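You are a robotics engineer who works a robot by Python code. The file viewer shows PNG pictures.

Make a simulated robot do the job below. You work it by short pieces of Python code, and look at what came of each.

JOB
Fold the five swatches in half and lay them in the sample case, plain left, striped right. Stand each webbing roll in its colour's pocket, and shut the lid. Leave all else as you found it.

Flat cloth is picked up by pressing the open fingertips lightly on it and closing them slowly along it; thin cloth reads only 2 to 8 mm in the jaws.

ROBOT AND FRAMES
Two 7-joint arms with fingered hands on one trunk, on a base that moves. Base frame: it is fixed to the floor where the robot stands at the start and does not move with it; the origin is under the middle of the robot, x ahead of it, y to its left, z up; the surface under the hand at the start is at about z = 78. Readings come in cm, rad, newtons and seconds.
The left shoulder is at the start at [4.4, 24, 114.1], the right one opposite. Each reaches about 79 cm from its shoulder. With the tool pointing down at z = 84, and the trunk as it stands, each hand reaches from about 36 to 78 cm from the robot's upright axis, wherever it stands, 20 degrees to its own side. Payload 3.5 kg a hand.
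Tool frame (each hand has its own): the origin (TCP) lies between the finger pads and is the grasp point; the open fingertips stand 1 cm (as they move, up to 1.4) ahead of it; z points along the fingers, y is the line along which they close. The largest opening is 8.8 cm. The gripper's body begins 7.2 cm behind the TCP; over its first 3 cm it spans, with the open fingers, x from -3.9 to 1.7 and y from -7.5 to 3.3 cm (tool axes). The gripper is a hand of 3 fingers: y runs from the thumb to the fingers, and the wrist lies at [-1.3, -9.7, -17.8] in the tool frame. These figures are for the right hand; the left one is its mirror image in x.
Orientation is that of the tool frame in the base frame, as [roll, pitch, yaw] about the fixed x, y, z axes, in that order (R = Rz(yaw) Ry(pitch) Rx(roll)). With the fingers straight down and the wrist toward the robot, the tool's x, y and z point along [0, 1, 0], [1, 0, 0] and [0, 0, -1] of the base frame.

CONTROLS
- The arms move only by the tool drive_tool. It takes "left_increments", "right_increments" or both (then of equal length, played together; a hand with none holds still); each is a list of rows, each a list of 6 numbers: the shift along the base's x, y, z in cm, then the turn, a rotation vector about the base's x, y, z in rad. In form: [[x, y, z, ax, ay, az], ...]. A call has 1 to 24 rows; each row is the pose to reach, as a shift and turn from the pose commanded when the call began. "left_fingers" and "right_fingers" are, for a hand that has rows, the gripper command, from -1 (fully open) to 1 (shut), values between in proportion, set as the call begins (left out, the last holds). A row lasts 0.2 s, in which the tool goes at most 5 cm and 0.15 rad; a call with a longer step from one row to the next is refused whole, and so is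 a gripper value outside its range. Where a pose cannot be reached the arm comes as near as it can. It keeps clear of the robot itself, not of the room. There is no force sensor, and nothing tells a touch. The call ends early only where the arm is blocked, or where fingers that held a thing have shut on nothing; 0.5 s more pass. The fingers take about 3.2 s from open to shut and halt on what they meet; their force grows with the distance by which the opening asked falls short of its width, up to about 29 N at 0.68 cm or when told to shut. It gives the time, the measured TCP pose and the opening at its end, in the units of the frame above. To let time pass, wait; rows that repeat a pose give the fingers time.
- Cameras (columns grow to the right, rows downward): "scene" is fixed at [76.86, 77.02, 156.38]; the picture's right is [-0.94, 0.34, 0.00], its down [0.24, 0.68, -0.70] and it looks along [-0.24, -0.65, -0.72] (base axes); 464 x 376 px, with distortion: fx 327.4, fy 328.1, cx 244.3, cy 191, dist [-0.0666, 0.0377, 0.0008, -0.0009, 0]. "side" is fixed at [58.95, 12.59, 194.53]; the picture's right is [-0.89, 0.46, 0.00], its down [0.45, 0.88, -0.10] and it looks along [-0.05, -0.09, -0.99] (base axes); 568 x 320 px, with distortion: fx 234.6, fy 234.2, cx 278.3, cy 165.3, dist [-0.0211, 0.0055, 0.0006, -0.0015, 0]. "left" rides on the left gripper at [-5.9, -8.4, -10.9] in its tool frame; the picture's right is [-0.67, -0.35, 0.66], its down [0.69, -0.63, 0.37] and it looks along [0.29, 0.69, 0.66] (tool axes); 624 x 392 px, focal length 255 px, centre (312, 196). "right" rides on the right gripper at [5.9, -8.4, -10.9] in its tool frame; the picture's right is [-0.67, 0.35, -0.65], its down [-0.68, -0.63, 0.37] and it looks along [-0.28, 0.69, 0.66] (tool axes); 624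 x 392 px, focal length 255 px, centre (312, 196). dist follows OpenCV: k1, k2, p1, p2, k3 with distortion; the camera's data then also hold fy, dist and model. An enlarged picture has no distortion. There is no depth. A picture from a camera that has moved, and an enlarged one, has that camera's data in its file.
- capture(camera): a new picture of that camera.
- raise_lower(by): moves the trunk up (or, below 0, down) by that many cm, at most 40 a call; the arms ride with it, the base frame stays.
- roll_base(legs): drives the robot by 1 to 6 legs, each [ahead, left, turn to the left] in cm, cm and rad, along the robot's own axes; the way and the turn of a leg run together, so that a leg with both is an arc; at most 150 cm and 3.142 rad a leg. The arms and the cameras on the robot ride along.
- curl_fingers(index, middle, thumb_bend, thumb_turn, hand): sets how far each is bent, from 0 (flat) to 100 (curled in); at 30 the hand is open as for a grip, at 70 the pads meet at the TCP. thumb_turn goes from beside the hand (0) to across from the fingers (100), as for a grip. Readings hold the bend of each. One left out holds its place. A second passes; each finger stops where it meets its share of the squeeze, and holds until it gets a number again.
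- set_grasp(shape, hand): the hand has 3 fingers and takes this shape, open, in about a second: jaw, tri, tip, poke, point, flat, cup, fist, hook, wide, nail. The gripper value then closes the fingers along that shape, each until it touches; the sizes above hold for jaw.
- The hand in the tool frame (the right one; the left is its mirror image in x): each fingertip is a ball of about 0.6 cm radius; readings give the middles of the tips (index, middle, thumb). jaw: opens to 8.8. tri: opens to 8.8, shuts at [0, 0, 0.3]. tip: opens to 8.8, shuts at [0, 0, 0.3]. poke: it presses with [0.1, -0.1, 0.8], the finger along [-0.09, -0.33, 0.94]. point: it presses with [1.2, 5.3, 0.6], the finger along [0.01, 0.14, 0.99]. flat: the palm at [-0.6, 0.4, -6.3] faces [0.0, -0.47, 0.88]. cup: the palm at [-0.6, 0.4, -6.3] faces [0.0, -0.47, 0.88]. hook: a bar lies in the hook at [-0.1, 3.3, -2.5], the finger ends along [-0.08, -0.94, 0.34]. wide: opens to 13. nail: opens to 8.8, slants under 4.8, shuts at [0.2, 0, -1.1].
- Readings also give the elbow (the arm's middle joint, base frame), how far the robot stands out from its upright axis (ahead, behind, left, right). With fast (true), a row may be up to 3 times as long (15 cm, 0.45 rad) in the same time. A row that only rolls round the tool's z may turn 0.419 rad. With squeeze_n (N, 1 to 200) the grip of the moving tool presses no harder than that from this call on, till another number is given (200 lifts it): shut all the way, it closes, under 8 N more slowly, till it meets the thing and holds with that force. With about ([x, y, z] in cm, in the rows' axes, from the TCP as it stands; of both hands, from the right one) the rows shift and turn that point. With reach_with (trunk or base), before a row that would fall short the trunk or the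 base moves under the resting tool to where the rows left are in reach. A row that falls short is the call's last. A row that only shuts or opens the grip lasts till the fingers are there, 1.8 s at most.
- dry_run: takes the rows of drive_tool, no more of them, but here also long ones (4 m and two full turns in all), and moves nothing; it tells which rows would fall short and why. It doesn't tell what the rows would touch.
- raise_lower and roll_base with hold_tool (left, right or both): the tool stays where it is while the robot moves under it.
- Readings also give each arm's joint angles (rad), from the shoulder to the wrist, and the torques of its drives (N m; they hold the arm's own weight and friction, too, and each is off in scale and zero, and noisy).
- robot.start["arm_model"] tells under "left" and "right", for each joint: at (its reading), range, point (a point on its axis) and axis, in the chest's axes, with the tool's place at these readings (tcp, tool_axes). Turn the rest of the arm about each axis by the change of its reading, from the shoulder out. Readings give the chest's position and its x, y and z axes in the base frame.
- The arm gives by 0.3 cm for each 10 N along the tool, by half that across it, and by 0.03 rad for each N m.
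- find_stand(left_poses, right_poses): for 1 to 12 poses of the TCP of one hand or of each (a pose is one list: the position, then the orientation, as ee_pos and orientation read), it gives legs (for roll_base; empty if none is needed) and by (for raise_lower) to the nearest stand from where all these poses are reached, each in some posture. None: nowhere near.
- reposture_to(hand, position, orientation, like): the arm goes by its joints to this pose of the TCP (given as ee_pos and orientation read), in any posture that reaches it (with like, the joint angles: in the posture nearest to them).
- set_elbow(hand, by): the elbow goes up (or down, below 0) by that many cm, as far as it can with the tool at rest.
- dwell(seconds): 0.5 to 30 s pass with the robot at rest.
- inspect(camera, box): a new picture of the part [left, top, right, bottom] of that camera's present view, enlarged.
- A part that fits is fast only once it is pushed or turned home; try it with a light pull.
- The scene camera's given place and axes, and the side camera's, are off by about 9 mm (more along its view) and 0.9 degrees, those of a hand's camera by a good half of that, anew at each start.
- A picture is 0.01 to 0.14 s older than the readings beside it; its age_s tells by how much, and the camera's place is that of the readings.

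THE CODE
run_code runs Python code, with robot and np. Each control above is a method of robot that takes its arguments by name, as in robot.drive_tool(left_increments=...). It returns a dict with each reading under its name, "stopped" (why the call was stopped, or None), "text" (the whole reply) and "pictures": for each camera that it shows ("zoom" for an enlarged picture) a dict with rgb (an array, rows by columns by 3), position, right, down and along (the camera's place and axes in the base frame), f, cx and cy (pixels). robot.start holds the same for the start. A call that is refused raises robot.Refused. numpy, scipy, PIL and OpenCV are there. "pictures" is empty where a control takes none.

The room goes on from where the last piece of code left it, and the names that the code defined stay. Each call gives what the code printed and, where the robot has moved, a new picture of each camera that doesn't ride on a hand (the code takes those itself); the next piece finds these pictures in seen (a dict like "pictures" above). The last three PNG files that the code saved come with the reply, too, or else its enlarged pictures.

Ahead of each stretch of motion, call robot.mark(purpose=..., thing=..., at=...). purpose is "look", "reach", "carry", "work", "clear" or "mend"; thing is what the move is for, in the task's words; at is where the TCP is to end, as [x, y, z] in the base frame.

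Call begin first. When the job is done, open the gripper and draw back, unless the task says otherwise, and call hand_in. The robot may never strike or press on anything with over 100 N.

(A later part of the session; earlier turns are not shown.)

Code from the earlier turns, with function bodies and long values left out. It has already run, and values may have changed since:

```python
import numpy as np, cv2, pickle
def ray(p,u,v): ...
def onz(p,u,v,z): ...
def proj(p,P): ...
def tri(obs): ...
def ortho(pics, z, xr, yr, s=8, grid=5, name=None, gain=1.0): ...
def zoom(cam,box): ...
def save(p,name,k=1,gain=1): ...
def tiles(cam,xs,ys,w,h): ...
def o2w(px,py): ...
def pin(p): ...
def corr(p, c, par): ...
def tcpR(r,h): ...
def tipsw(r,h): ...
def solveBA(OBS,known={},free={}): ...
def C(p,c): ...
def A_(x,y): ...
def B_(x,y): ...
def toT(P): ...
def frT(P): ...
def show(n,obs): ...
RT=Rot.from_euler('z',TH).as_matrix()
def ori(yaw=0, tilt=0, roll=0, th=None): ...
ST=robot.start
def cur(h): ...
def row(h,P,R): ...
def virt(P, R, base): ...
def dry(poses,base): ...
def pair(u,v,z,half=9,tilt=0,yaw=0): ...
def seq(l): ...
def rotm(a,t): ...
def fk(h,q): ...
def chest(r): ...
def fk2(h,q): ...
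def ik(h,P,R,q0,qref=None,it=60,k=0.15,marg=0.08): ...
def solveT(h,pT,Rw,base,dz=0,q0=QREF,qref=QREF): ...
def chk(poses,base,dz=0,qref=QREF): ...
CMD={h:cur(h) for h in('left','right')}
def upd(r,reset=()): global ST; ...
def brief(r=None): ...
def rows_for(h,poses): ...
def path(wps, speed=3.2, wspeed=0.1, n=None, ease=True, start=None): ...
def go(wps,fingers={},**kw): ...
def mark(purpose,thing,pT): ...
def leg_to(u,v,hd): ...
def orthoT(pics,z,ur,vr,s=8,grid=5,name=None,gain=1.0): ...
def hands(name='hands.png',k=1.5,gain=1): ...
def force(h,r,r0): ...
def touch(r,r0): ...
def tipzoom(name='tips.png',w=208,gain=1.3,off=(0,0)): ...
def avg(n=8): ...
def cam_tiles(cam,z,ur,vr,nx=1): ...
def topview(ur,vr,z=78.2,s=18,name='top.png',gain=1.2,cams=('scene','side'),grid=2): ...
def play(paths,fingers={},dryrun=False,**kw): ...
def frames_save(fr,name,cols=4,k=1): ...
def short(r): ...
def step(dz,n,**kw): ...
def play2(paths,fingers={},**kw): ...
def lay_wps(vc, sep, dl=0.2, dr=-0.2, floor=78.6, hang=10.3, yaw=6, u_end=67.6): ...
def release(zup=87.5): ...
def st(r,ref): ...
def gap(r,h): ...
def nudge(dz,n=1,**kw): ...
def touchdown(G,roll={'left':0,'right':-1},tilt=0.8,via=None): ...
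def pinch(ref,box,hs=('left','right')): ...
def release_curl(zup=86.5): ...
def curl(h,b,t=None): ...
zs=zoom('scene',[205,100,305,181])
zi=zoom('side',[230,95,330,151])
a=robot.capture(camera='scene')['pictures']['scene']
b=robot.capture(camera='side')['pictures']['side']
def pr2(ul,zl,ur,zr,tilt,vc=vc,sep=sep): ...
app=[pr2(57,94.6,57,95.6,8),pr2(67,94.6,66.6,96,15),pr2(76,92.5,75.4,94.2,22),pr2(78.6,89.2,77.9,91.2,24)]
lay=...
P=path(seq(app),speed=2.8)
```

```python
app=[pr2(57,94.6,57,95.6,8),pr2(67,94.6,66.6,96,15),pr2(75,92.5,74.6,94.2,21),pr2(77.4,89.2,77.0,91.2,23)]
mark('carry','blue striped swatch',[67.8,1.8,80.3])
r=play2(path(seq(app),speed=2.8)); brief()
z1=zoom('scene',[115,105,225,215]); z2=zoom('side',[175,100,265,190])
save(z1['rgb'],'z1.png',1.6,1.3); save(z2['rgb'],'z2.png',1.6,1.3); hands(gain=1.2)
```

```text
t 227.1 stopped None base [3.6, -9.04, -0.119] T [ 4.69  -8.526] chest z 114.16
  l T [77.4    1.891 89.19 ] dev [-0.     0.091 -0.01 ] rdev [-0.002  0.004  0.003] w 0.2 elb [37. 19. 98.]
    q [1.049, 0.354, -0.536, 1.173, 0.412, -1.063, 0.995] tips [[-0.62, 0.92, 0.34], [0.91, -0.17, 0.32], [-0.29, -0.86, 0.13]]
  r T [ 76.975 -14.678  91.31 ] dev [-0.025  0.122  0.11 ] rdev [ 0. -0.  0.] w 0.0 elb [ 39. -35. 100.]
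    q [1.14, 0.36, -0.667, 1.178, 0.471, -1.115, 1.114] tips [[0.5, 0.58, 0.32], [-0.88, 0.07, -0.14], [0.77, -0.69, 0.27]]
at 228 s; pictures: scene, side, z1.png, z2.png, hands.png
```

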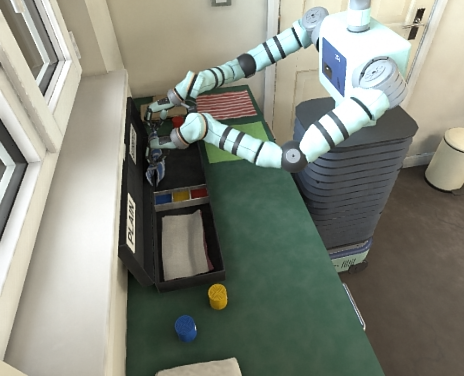

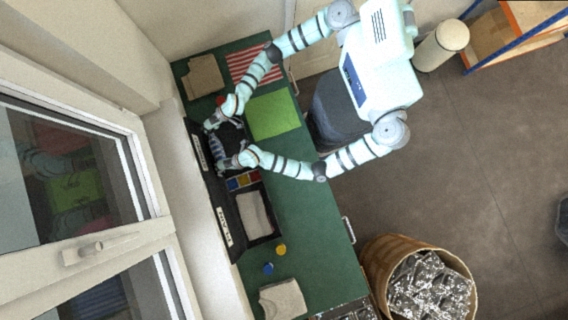

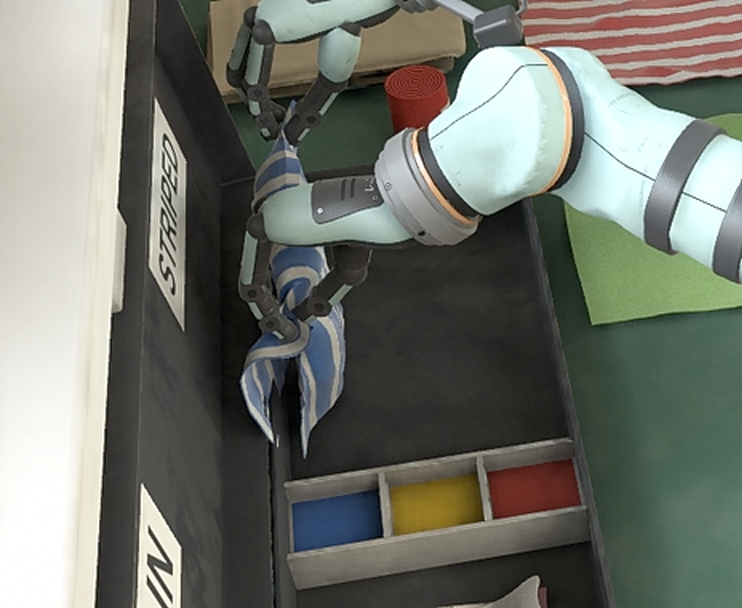

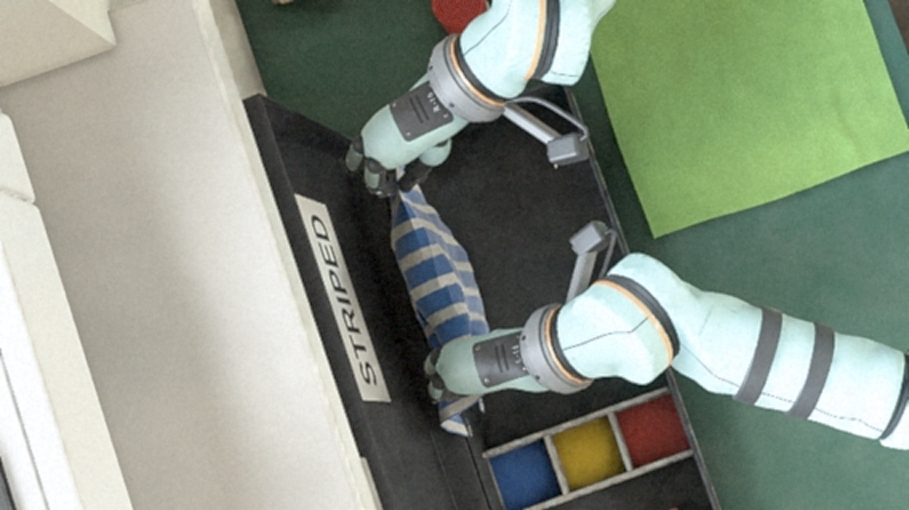

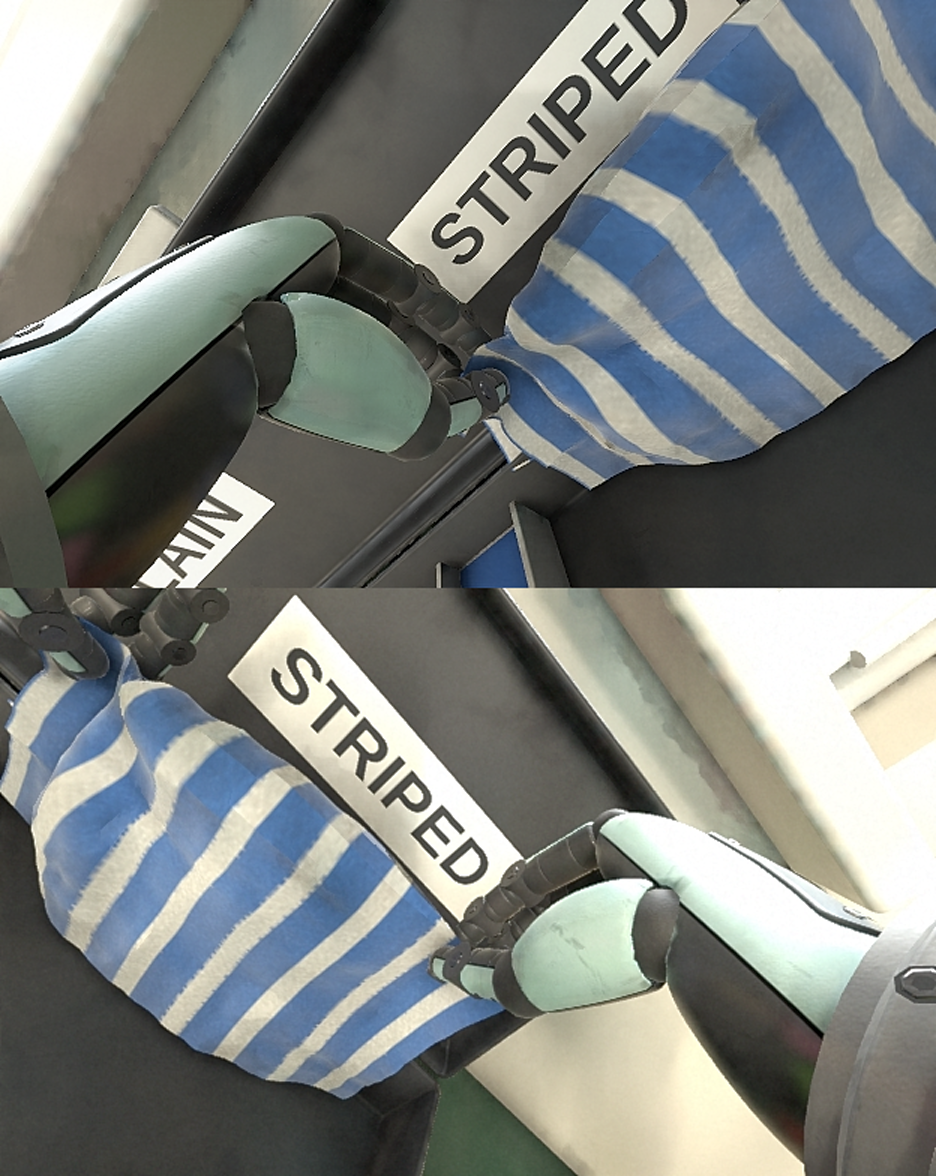

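```python
lay=[pr2(77.3,87.5,76.9,89.5,23),pr2(76.0,86.7,75.5,88.6,22),pr2(74.0,85.8,73.1,87.1,19),pr2(71.8,84.1,70.6,84.6,13),pr2(69.4,82.0,68.2,82.0,7)]
r=play2(path(seq(lay),speed=1.4)); brief()
z1=zoom('scene',[125,115,235,215]); z2=zoom('side',[195,100,285,190])
save(z1['rgb'],'z1.png',1.6,1.3); save(z2['rgb'],'z2.png',1.6,1.3); hands(gain=1.2)
```

```text
t 230.5 stopped None base [3.6, -9.04, -0.119] T [ 4.69  -8.526] chest z 114.21
  l T [69.345  1.835 81.99 ] dev [-0.055  0.035 -0.01 ] rdev [ 0.002 -0.002  0.002] w 0.19 elb [34. 20. 94.]
    q [0.892, 0.34, -0.527, 1.344, 0.606, -1.375, 1.033] tips [[-0.54, 0.91, 0.28], [0.91, -0.17, 0.32], [-0.29, -0.86, 0.13]]
  r T [ 68.164 -14.657  82.13 ] dev [-0.036  0.143  0.13 ] rdev [-0.     0.002 -0.002] w 0.0 elb [ 35. -37.  96.]
    q [0.955, 0.344, -0.672, 1.353, 0.644, -1.395, 1.168] tips [[0.5, 0.58, 0.32], [-0.88, 0.07, -0.14], [0.77, -0.69, 0.27]]
at 231 s; pictures: scene, side, z1.png, z2.png, hands.png
```

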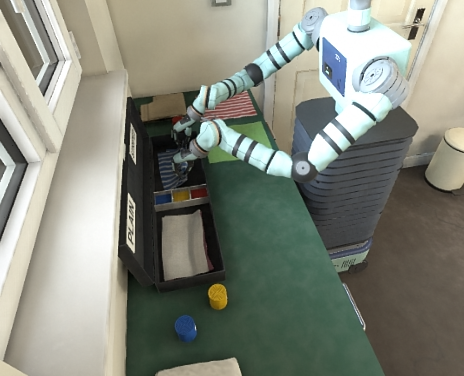

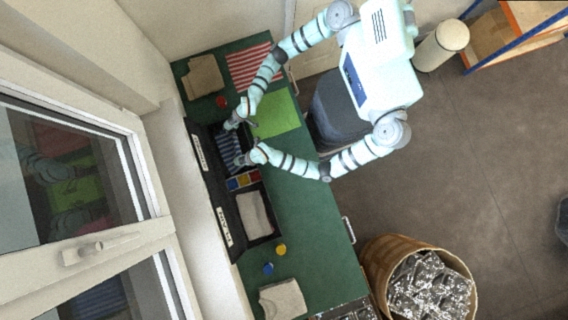

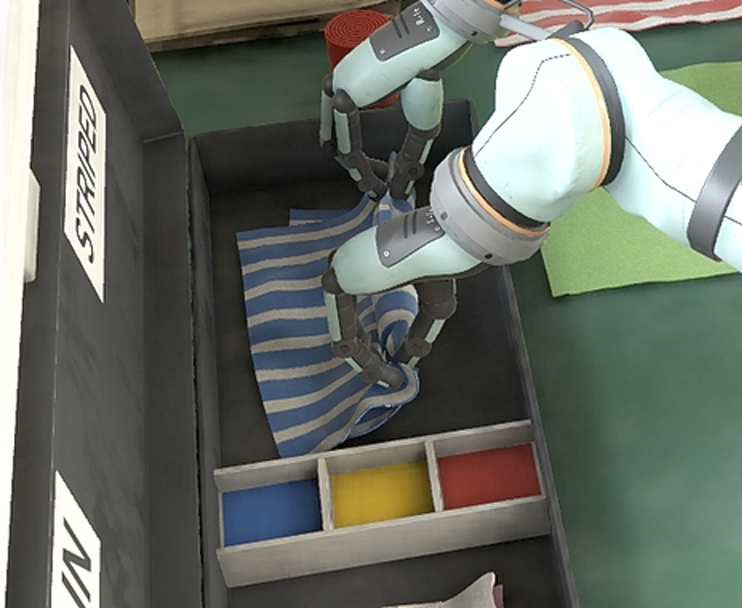

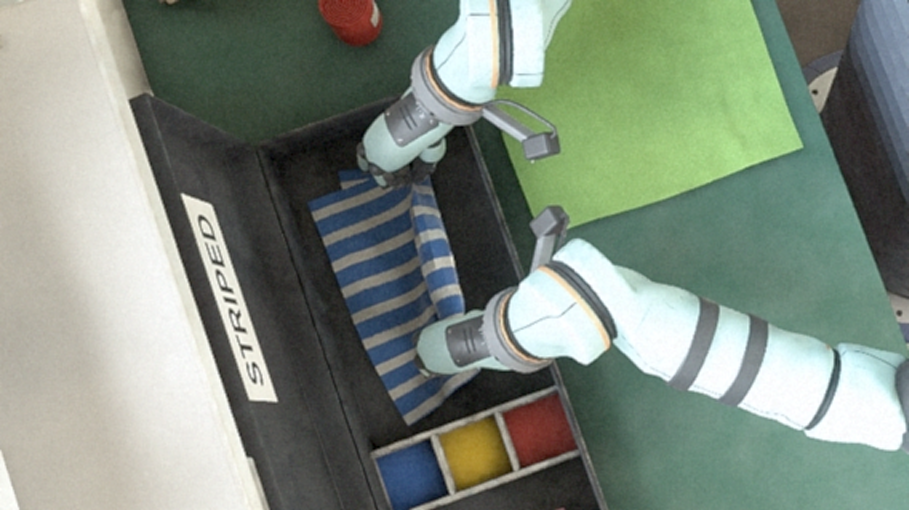

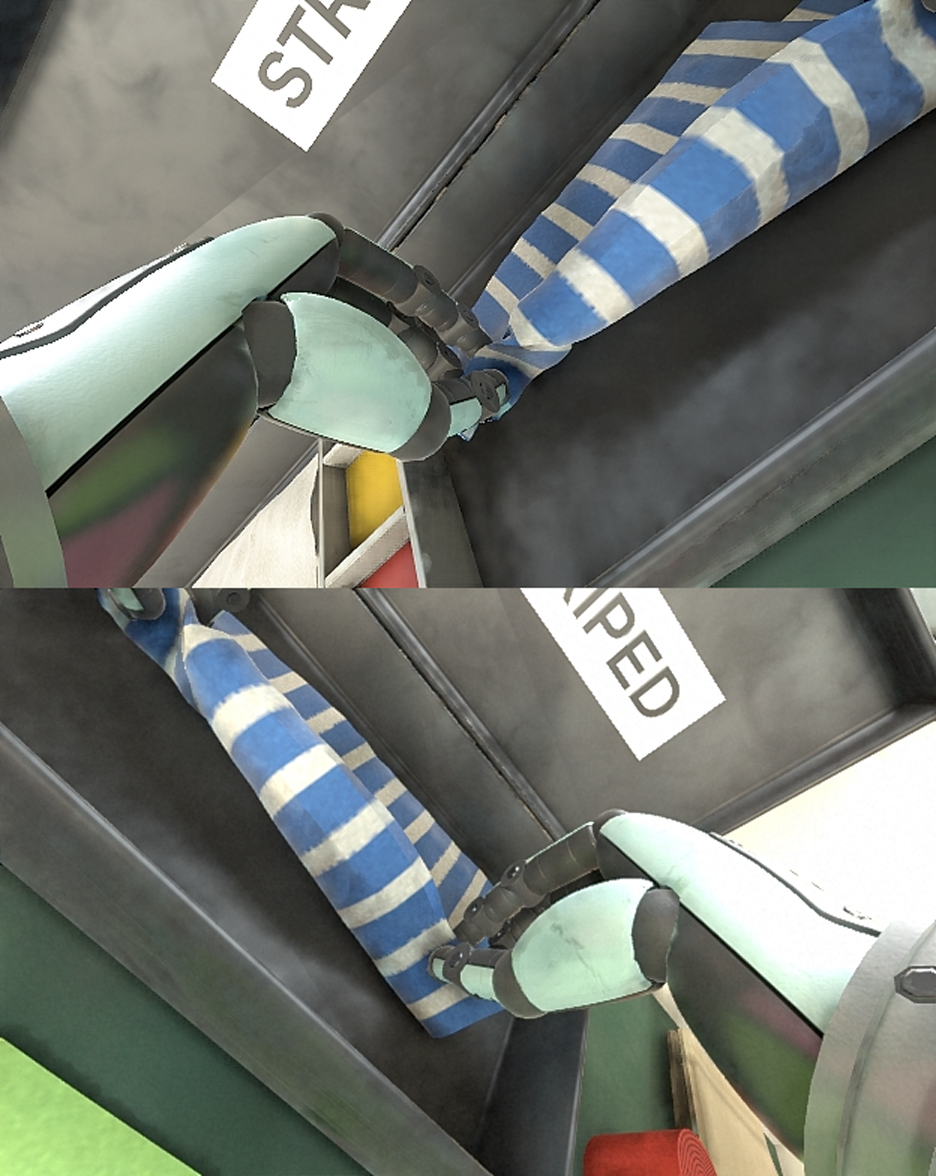

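```python
topview((60,82),(-23,10),z=78.8,s=24,gain=1.5)
```

```text
at 231 s; pictures: top.png
```

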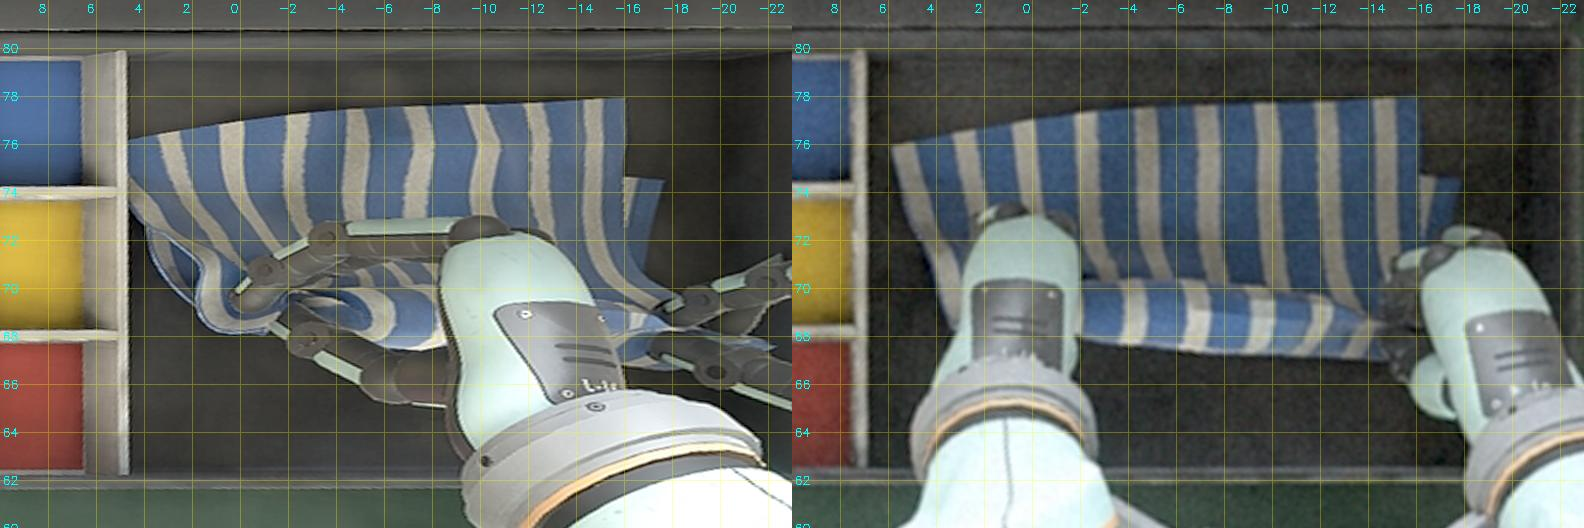

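```python
def sideview(cam_pics,v,ur,zr,s=30,name='sv.png',gain=1.4,grid=1):
    # rectify onto the vertical plane v=const (table frame); u grows to the left
    U,Z=np.meshgrid(np.arange(ur[1],ur[0],-1/s),np.arange(zr[1],zr[0],-1/s))
    P=np.stack([U,np.full_like(U,v),Z],-1).reshape(-1,3)@RT.T
    c=cam_pics
    d=P-np.array(c['position']); x=d@np.array(c['right']); y=d@np.array(c['down']); w=d@np.array(c['along'])
    mx=(c['f']*x/w+c['cx']).reshape(U.shape).astype(np.float32); my=(c['f']*y/w+c['cy']).reshape(U.shape).astype(np.float32)
    im=cv2.remap(np.ascontiguousarray(c['rgb']),mx,my,cv2.INTER_LINEAR)
    im=np.clip(im*gain,0,255).astype(np.uint8)
    for u in range(int(np.ceil(ur[0])),int(ur[1])+1):
        if u%grid==0:
            X=int((ur[1]-u)*s); ov=im.copy(); cv2.line(ov,(X,0),(X,im.shape[0]),(255,255,0),1); im=cv2.addWeighted(ov,.3,im,.7,0); cv2.putText(im,str(u),(X-8,12),0,.38,(0,255,255),1)
    for z in range(int(np.ceil(zr[0])),int(zr[1])+1):
        if z%grid==0:
            Y=int((zr[1]-z)*s); ov=im.copy(); cv2.line(ov,(0,Y),(im.shape[1],Y),(255,255,0),1); im=cv2.addWeighted(ov,.3,im,.7,0); cv2.putText(im,str(z),(2,Y+4),0,.38,(0,255,255),1)
    if name: save(im,name)
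    return im
zc=C(zoom('scene',[150,105,220,175]),'scene')
sideview(zc,-14.7,(60,76),(77,94),s=40)
```

```text
at 231 s; pictures: sv.png
```

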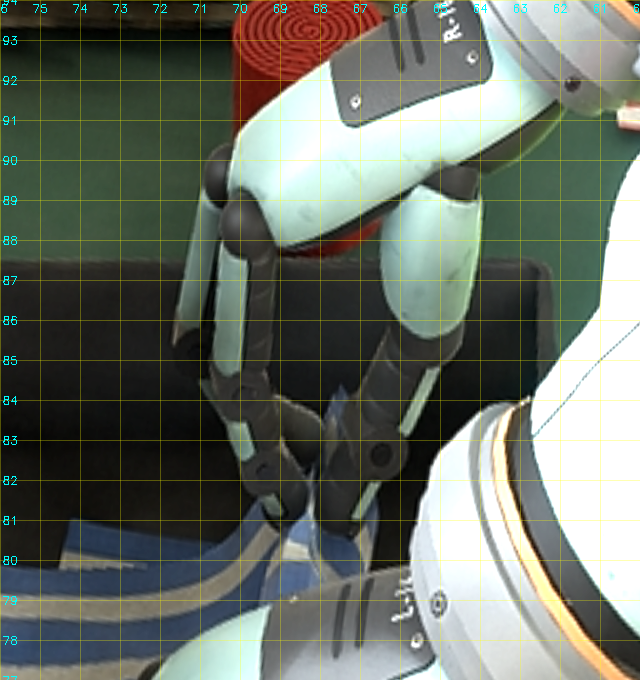

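```python
w1={'left':([68.7,1.8,81.3],ori(-4,3)),'right':([66.2,-14.75,81.7],ori(6,-3))}
w2={'left':([68.1,1.8,80.3],ori(-4,0)),'right':([65.2,-14.7,80.3],ori(6,-10))}
P=path(seq([w1,w2]),speed=1.0); print(len(P['left']), play(P,dryrun=True)['text'][:100])
r=play2(P); brief()
topview((60,82),(-23,10),z=78.8,s=24,gain=1.5)
z1=zoom('scene',[135,115,235,215]); save(z1['rgb'],'z1.png',1.6,1.4)
```

```text
6 every row is in reach
left fingertips at the last pose, as now bent (base frame): [[68.5, -7.2, 80.0
t 232.2 stopped None base [3.6, -9.04, -0.119] T [ 4.69  -8.526] chest z 114.16
  l T [68.124  1.844 80.37 ] dev [0.024 0.044 0.07 ] rdev [ 0.002 -0.004  0.004] w 0.19 elb [34. 19. 95.]
    q [0.908, 0.318, -0.508, 1.29, 0.707, -1.466, 1.018] tips [[-0.54, 0.91, 0.28], [0.91, -0.17, 0.32], [-0.29, -0.86, 0.13]]
  r T [ 65.135 -14.611  80.45 ] dev [-0.065  0.089  0.15 ] rdev [ 0.    -0.002  0.   ] w 0.0 elb [ 36. -35.  97.]
    q [1.016, 0.298, -0.632, 1.236, 0.948, -1.648, 1.15] tips [[0.5, 0.58, 0.32], [-0.88, 0.07, -0.14], [0.77, -0.69, 0.27]]
at 232 s; pictures: scene, side, top.png, z1.png
```

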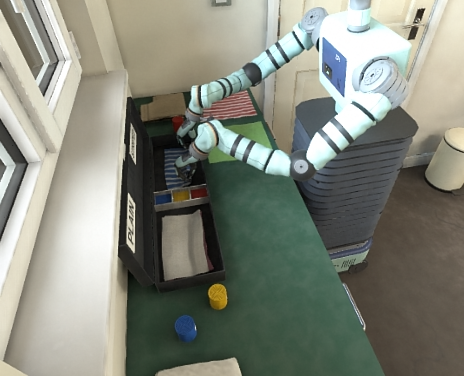

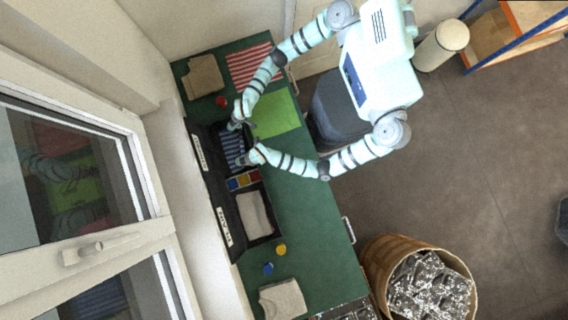

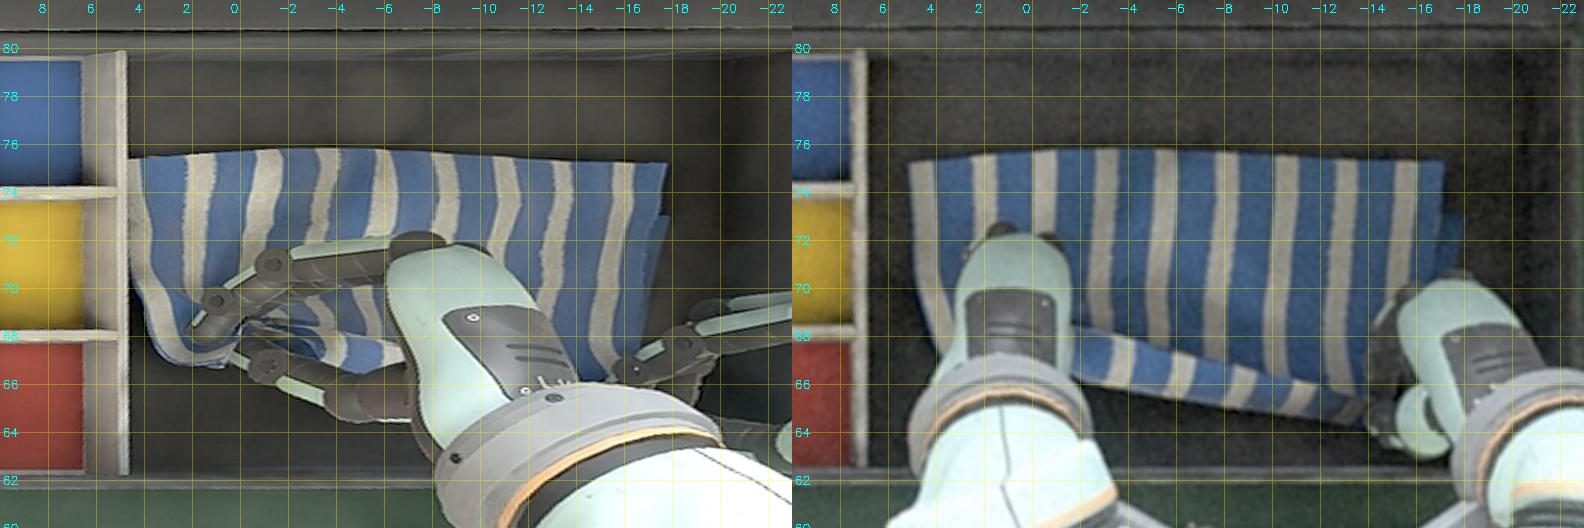

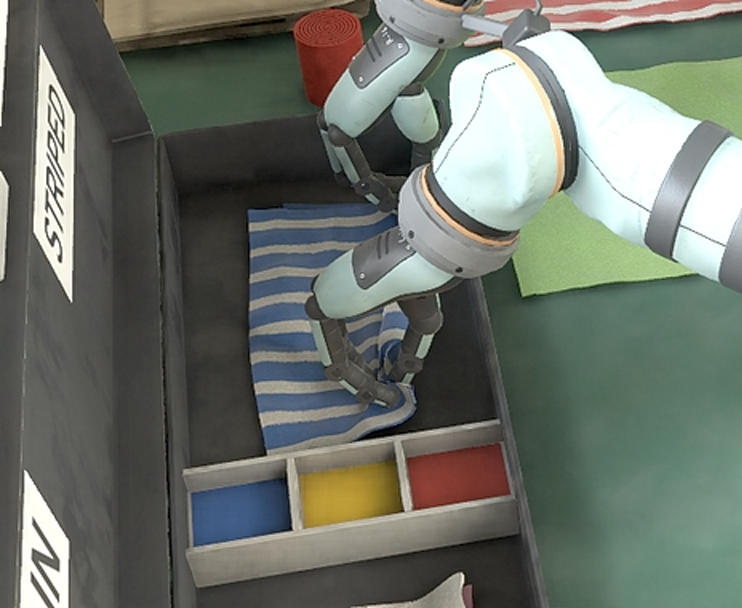

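```python
mark('clear','blue striped swatch',[63,1.8,87])
upd(robot.curl_fingers(index=59,middle=59,thumb_bend=68,hand='right'))
upd(robot.curl_fingers(index=63,middle=63,thumb_bend=54,hand='left'))
z1=zoom('scene',[150,135,215,200]); f1=z1['rgb']
L=[([68.0,1.8,80.8],ori(-4,0)),([67.3,1.8,81.7],ori(-4,0)),([66.3,1.8,83.0],ori(-4,0)),([65.2,1.8,84.8],ori(-4,0)),([63.5,1.6,87],ori(-4,0))]
R_=[([65.25,-14.7,80.8],ori(6,-10)),([65.3,-14.7,81.9],ori(6,-9)),([65.2,-14.8,83.4],ori(6,-8)),([64.8,-15.1,85.2],ori(6,-6)),([63.5,-15.6,87],ori(6,-4))]
r=play2({'left':L,'right':R_}); brief()
topview((60,82),(-23,10),z=78.8,s=24,gain=1.5)
z1=zoom('scene',[150,135,215,200]); save(np.hstack([f1,z1['rgb']]),'z1.png',1.8,1.4); hands(gain=1.3)
```

```text
t 236.3 stopped None base [3.6, -9.04, -0.119] T [ 4.69  -8.526] chest z 114.14
  l T [63.539  1.686 86.99 ] dev [ 0.039  0.086 -0.01 ] rdev [ 0.002 -0.004  0.004] w 2.34 elb [33. 20. 94.]
    q [0.855, 0.339, -0.435, 1.632, 0.857, -1.855, 1.192] tips [[-0.48, 1.23, 0.3], [0.9, 1.28, 0.34], [0.17, -2.51, 0.22]]
  r T [ 63.438 -15.548  87.09 ] dev [-0.062  0.052  0.09 ] rdev [-0.002  0.002 -0.002] w 1.29 elb [ 36. -37.  96.]
    q [0.979, 0.368, -0.569, 1.541, 1.002, -1.868, 1.295] tips [[0.46, 1.73, 0.26], [-0.87, 1.86, 0.39], [0.65, -1.04, 0.27]]
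at 236 s; pictures: scene, side, top.png, z1.png, hands.png
```

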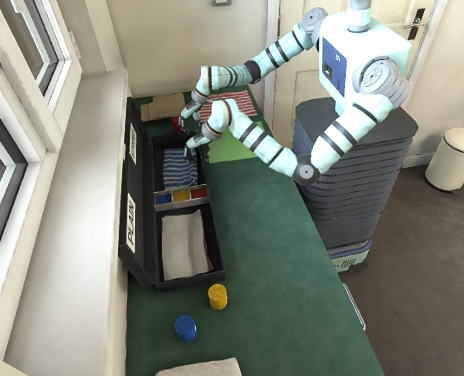

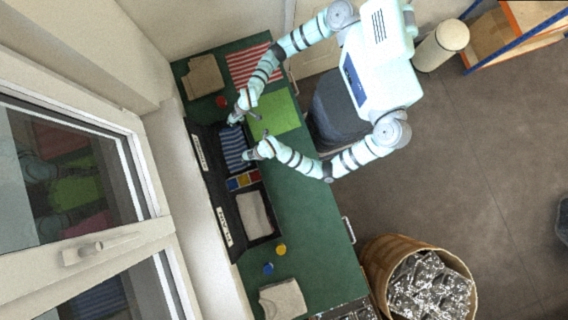

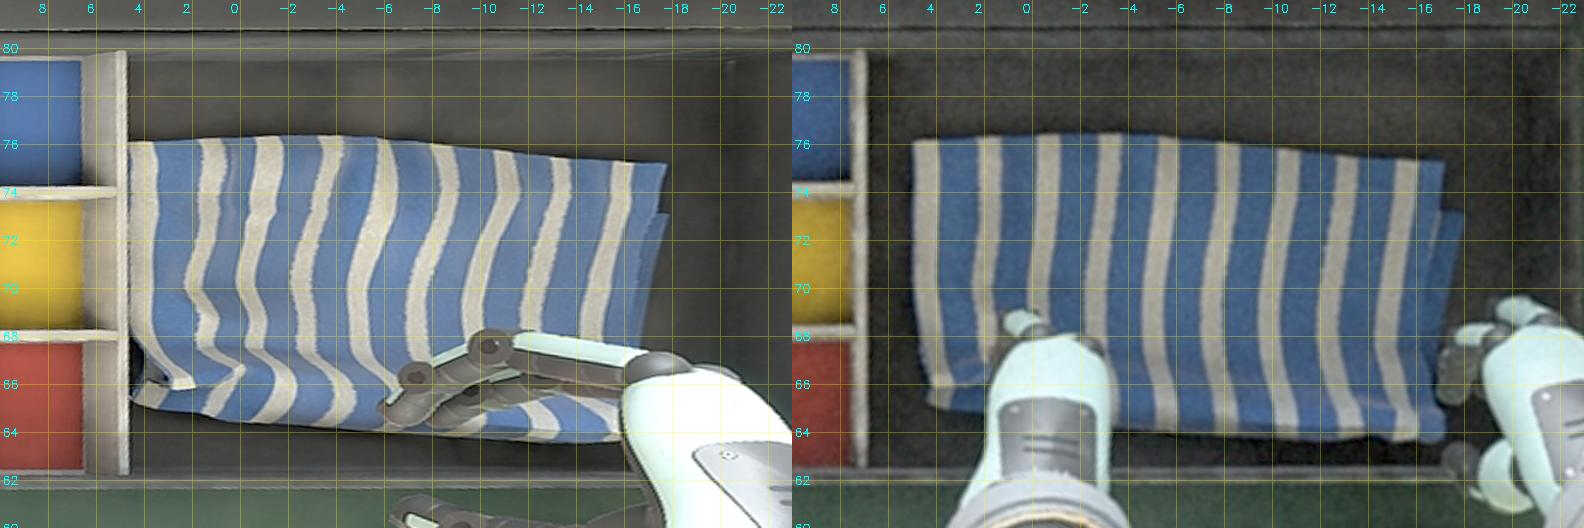

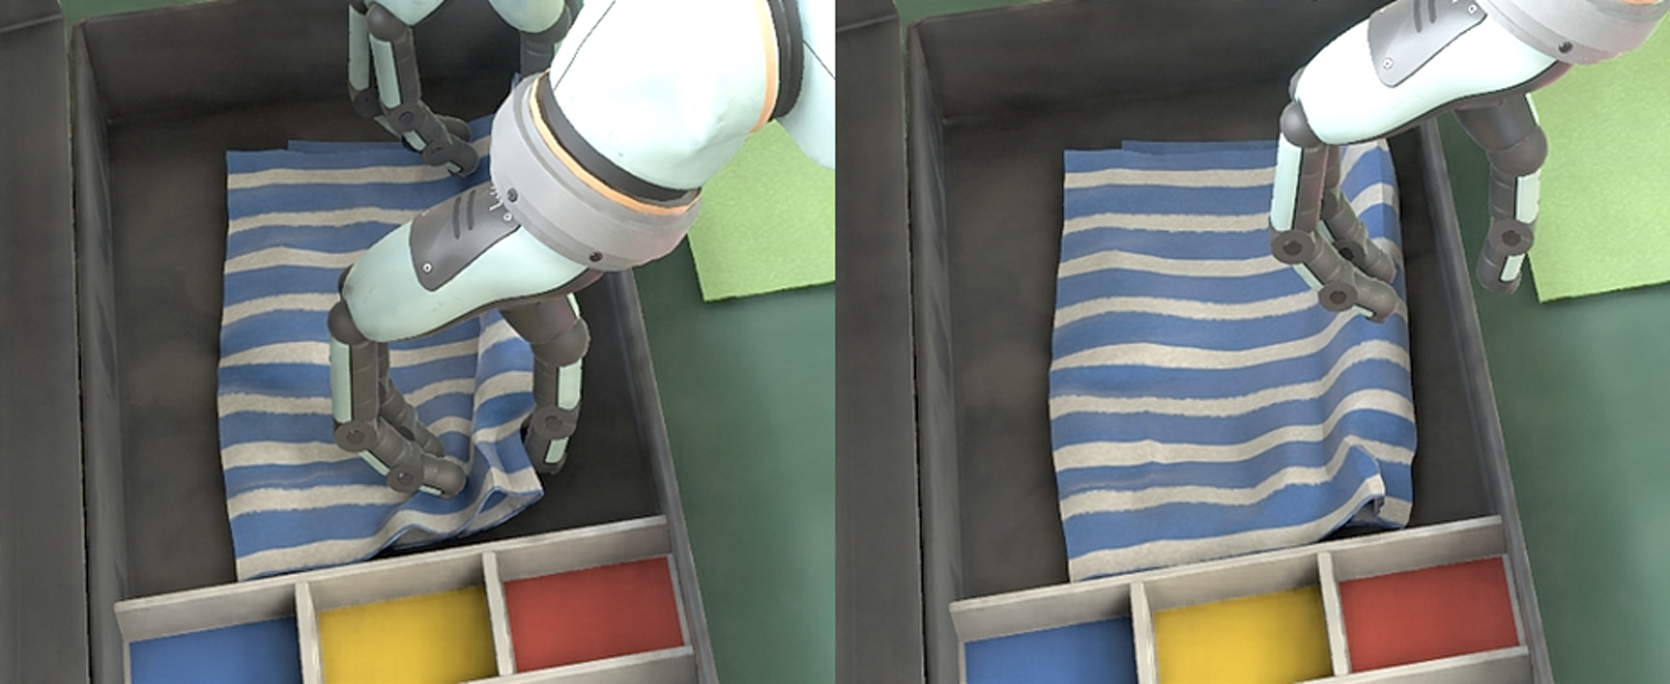

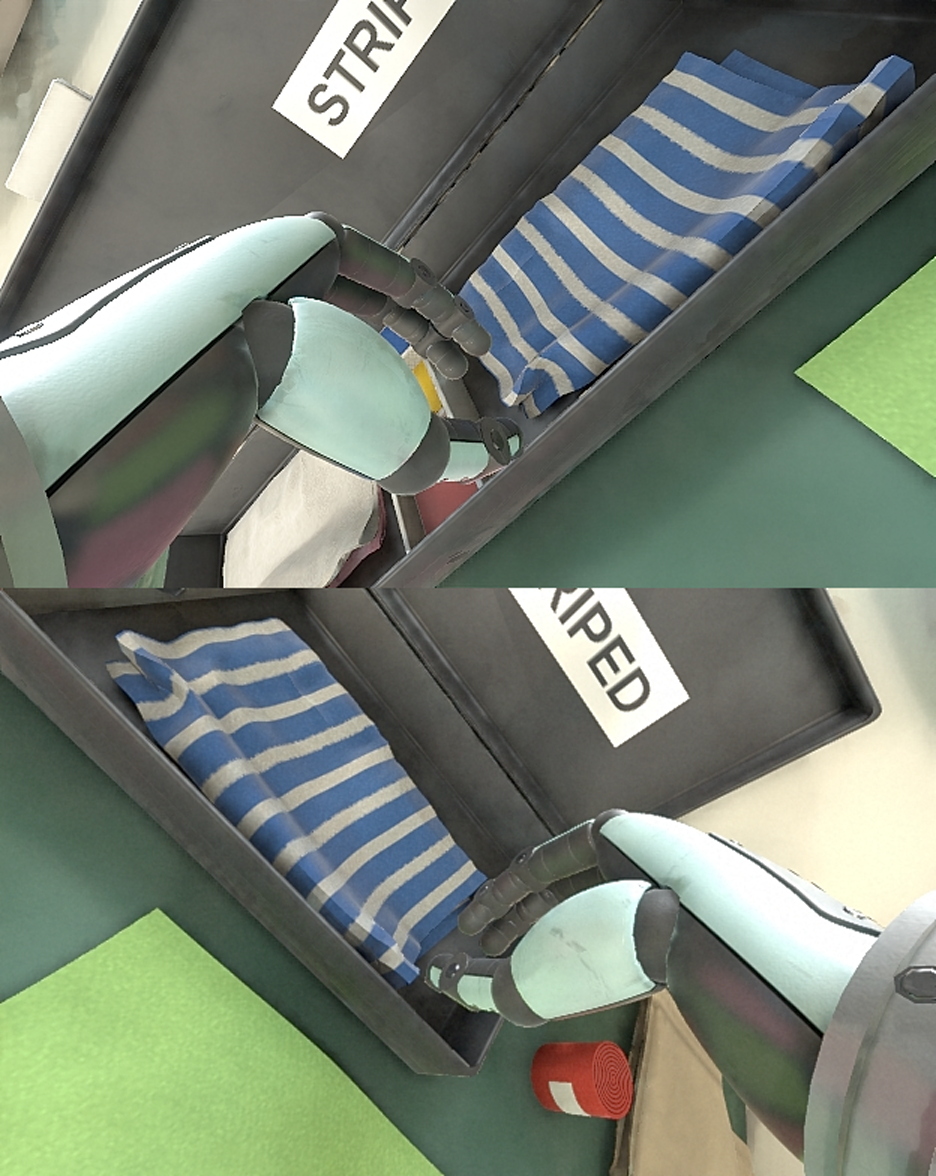

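```python
gv=-17.17; gu=46.8; half=8.7
wp=[{'left':([56,-2.5,86.6],ori(-3.5,0.5)),'right':([56,-20,86.6],ori(4.5,-1.5))},
    pair(48.2,gv+0.6,83.5,half,0.7,3),pair(gu,gv,79.6,half,0.7,3)]
P=path(seq(wp),speed=2.3); print(len(P['left']),play(P,dryrun=True)['text'][:60])
chk(seq(wp),(4.69,-8.53,0))
```

```text
14 every row is in reach
left fingertips at the last pose, as n
base (4.69, -8.53, 0) 0
  l [56.  -2.5 86.6] err 0.0 0.00 q [ 0.82  0.37 -0.63  1.87  0.93 -2.04  1.54] elbow [32. 21. 93.]
  l [48.2  -7.87 83.5 ] err 0.0 0.00 q [ 0.7   0.24 -0.8   1.98  0.81 -2.21  1.75] elbow [28. 18. 89.]
  l [46.8  -8.47 79.6 ] err 0.0 0.00 q [ 0.64  0.24 -0.88  1.94  0.67 -2.07  1.73] elbow [27. 18. 88.]
  r [ 56.  -20.   86.6] err 0.0 0.00 q [ 0.76  0.49 -0.54  1.92  1.03 -2.    1.42] elbow [ 30. -42.  93.]
  r [ 48.2  -25.27  83.5 ] err 0.0 0.00 q [ 0.45  0.64 -0.51  2.23  0.92 -1.94  1.44] elbow [ 22. -48.  91.]
  r [ 46.8  -25.87  79.6 ] err 0.0 0.00 q [ 0.36  0.66 -0.56  2.21  0.76 -1.77  1.38] elbow [ 19. -49.  90.]
at 236 s; pictures: scene, side
```

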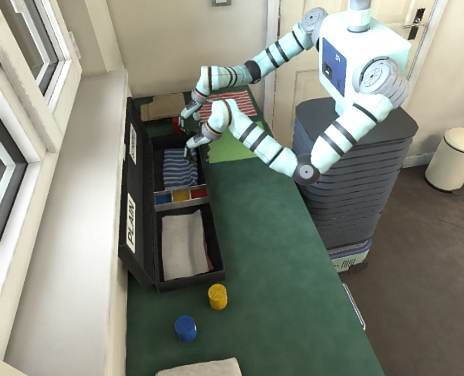

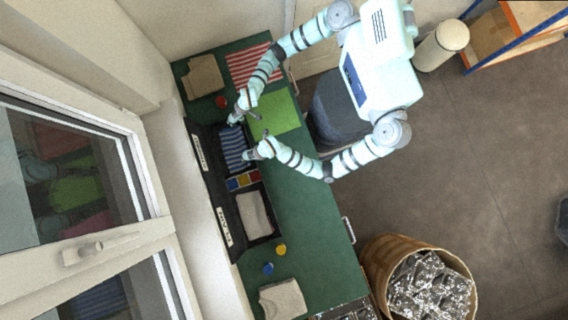

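```python
mark('reach','green plain swatch',[gu,gv+half,78.7])
r=play2(P,{'left':-1,'right':-1},squeeze_n=200); brief(); ref=r
for h in CMD: print(h,np.round([toT(p) for p in tipsw(ST,h)],2).tolist())
topview((32,62),(-32,-2),z=78.15,s=22,gain=1.1)
```

```text
t 240.2 stopped None base [3.6, -9.04, -0.119] T [ 4.69  -8.526] chest z 114.2
  l T [46.777 -8.403 79.61 ] dev [-0.023  0.067  0.01 ] rdev [ 0.     0.004 -0.006] w 8.13 elb [26. 18. 88.]
    q [0.599, 0.227, -0.859, 1.962, 0.641, -2.07, 1.679] tips [[-0.62, 5.06, 0.18], [0.9, 4.94, 0.3], [0.04, -4.99, 0.13]]
  r T [ 46.798 -25.723  79.69 ] dev [-0.002  0.147  0.09 ] rdev [ 0.002  0.002 -0.   ] w 8.7 elb [ 20. -50.  90.]
    q [0.36, 0.681, -0.586, 2.232, 0.761, -1.787, 1.424] tips [[0.52, 4.89, 0.3], [-1.02, 5.02, 0.36], [-0.01, -4.97, 0.07]]
left [[51.79, -9.31, 79.47], [51.76, -7.79, 79.35], [41.8, -8.07, 79.44]]
right [[51.66, -24.95, 79.44], [51.87, -26.48, 79.38], [41.84, -25.99, 79.57]]
at 240 s; pictures: scene, side, top.png
```

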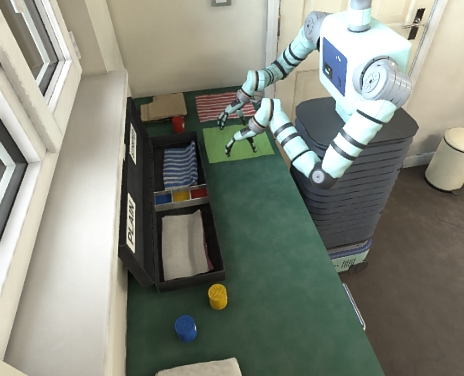

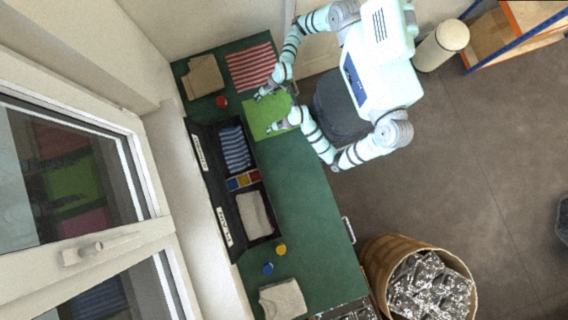

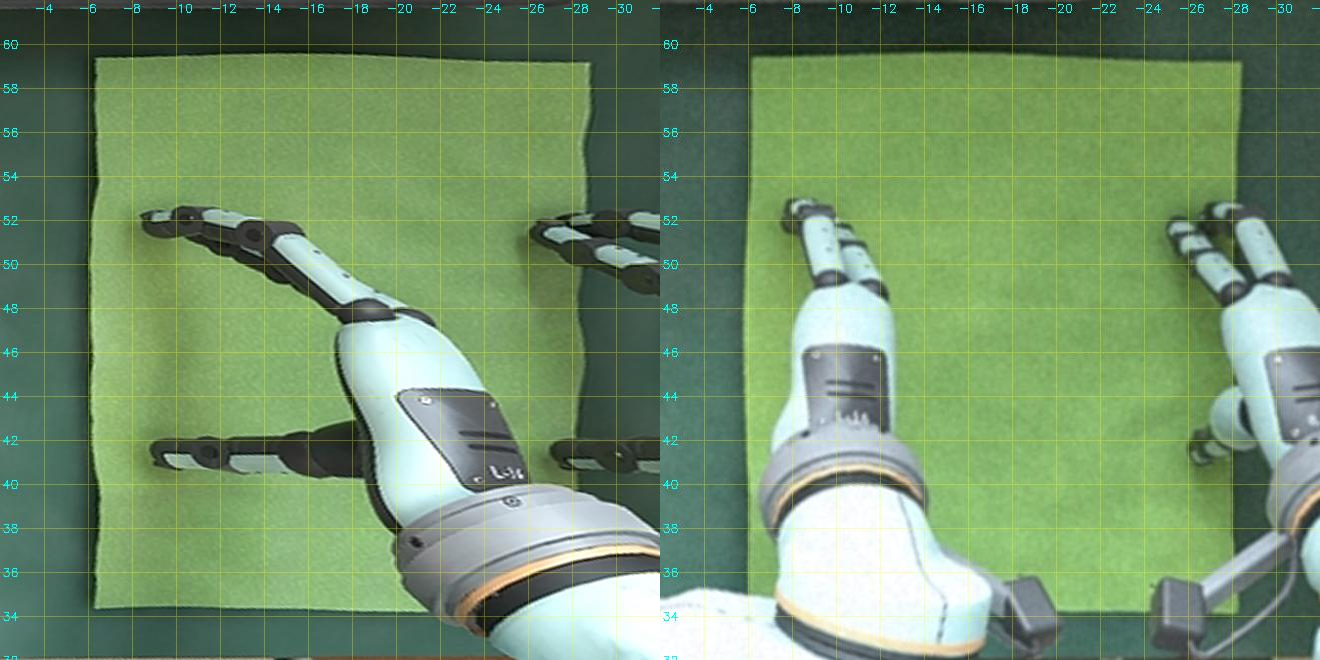

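```python
mark('work','green plain swatch',[gu,gv+half,78.7])
r=play2({'left':[([gu,gv+half,79.1],ori(-3,0.7)),([gu,gv+half,78.7],ori(-3,0.7))],'right':[([gu,gv-half,79.05],ori(3,1.1)),([gu,gv-half,78.64],ori(3,1.3))]})
brief()
for h in CMD: print(h,np.round(force(h,r,ref),1),np.round([toT(p) for p in tipsw(ST,h)],2).tolist())
```

```text
t 241.5 stopped None base [3.6, -9.04, -0.119] T [ 4.69  -8.526] chest z 114.21
  l T [46.734 -8.378 78.85 ] dev [-0.066  0.092  0.15 ] rdev [-0.    -0.003  0.001] w 8.11 elb [26. 18. 88.]
    q [0.593, 0.236, -0.876, 1.948, 0.609, -2.035, 1.682] tips [[-0.62, 5.06, 0.18], [0.9, 5.13, 0.31], [0.04, -4.99, 0.13]]
  r T [ 46.741 -25.75   78.91 ] dev [-0.059  0.12   0.27 ] rdev [-0.     0.002 -0.   ] w 8.7 elb [ 19. -50.  90.]
    q [0.347, 0.681, -0.6, 2.217, 0.716, -1.745, 1.412] tips [[0.52, 4.89, 0.3], [-1.02, 5.09, 0.26], [-0.01, -4.97, 0.07]]
left [ 0.9 -0.5  2.2] [[51.76, -9.25, 78.75], [51.91, -7.74, 78.62], [41.75, -8.08, 78.64]]
right [-0.7 -0.8  4.8] [[51.6, -24.98, 78.71], [51.88, -26.5, 78.75], [41.78, -26.02, 78.74]]
at 241 s; pictures: scene, side
```

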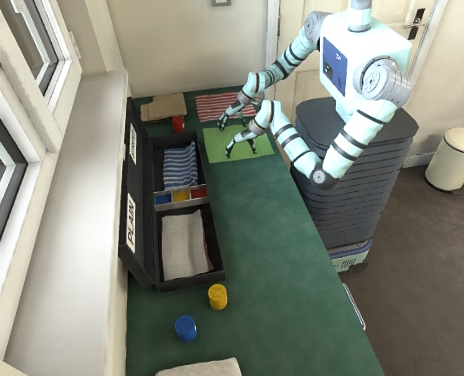

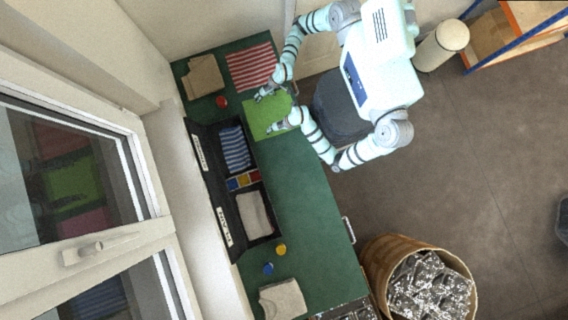

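```python
for h in('left','right'): r=curl(h,48)
brief()
for h in CMD: print(h,np.round(force(h,r,ref),1),np.round([toT(p) for p in tipsw(ST,h)],2).tolist())
topview((32,62),(-32,-2),z=78.15,s=22,gain=1.1); hands()
```

```text
t 245.8 stopped None base [3.6, -9.04, -0.119] T [ 4.69  -8.526] chest z 114.21
  l T [46.646 -8.318 79.01 ] dev [-0.154  0.152  0.31 ] rdev [-0.    -0.    -0.002] w 5.24 elb [26. 18. 88.]
    q [0.593, 0.236, -0.871, 1.95, 0.62, -2.039, 1.677] tips [[-0.48, 2.99, 0.31], [0.9, 3.34, 0.45], [-0.31, -3.74, 0.28]]
  r T [ 46.635 -25.703  79.04 ] dev [-0.165  0.167  0.4  ] rdev [-0.     0.007  0.004] w 6.67 elb [ 20. -50.  90.]
    q [0.351, 0.681, -0.599, 2.217, 0.731, -1.752, 1.41] tips [[0.65, 4.32, 0.43], [-0.82, 3.17, 0.28], [0.4, -3.95, 0.14]]
left [-1.3  0.8  6.1] [[49.61, -8.96, 78.74], [50.03, -7.6, 78.6], [42.9, -8.43, 78.68]]
right [-4.7 -1.5  8.2] [[50.92, -24.81, 78.68], [49.85, -26.34, 78.81], [42.67, -25.53, 78.84]]
at 246 s; pictures: scene, side, top.png, hands.png
```

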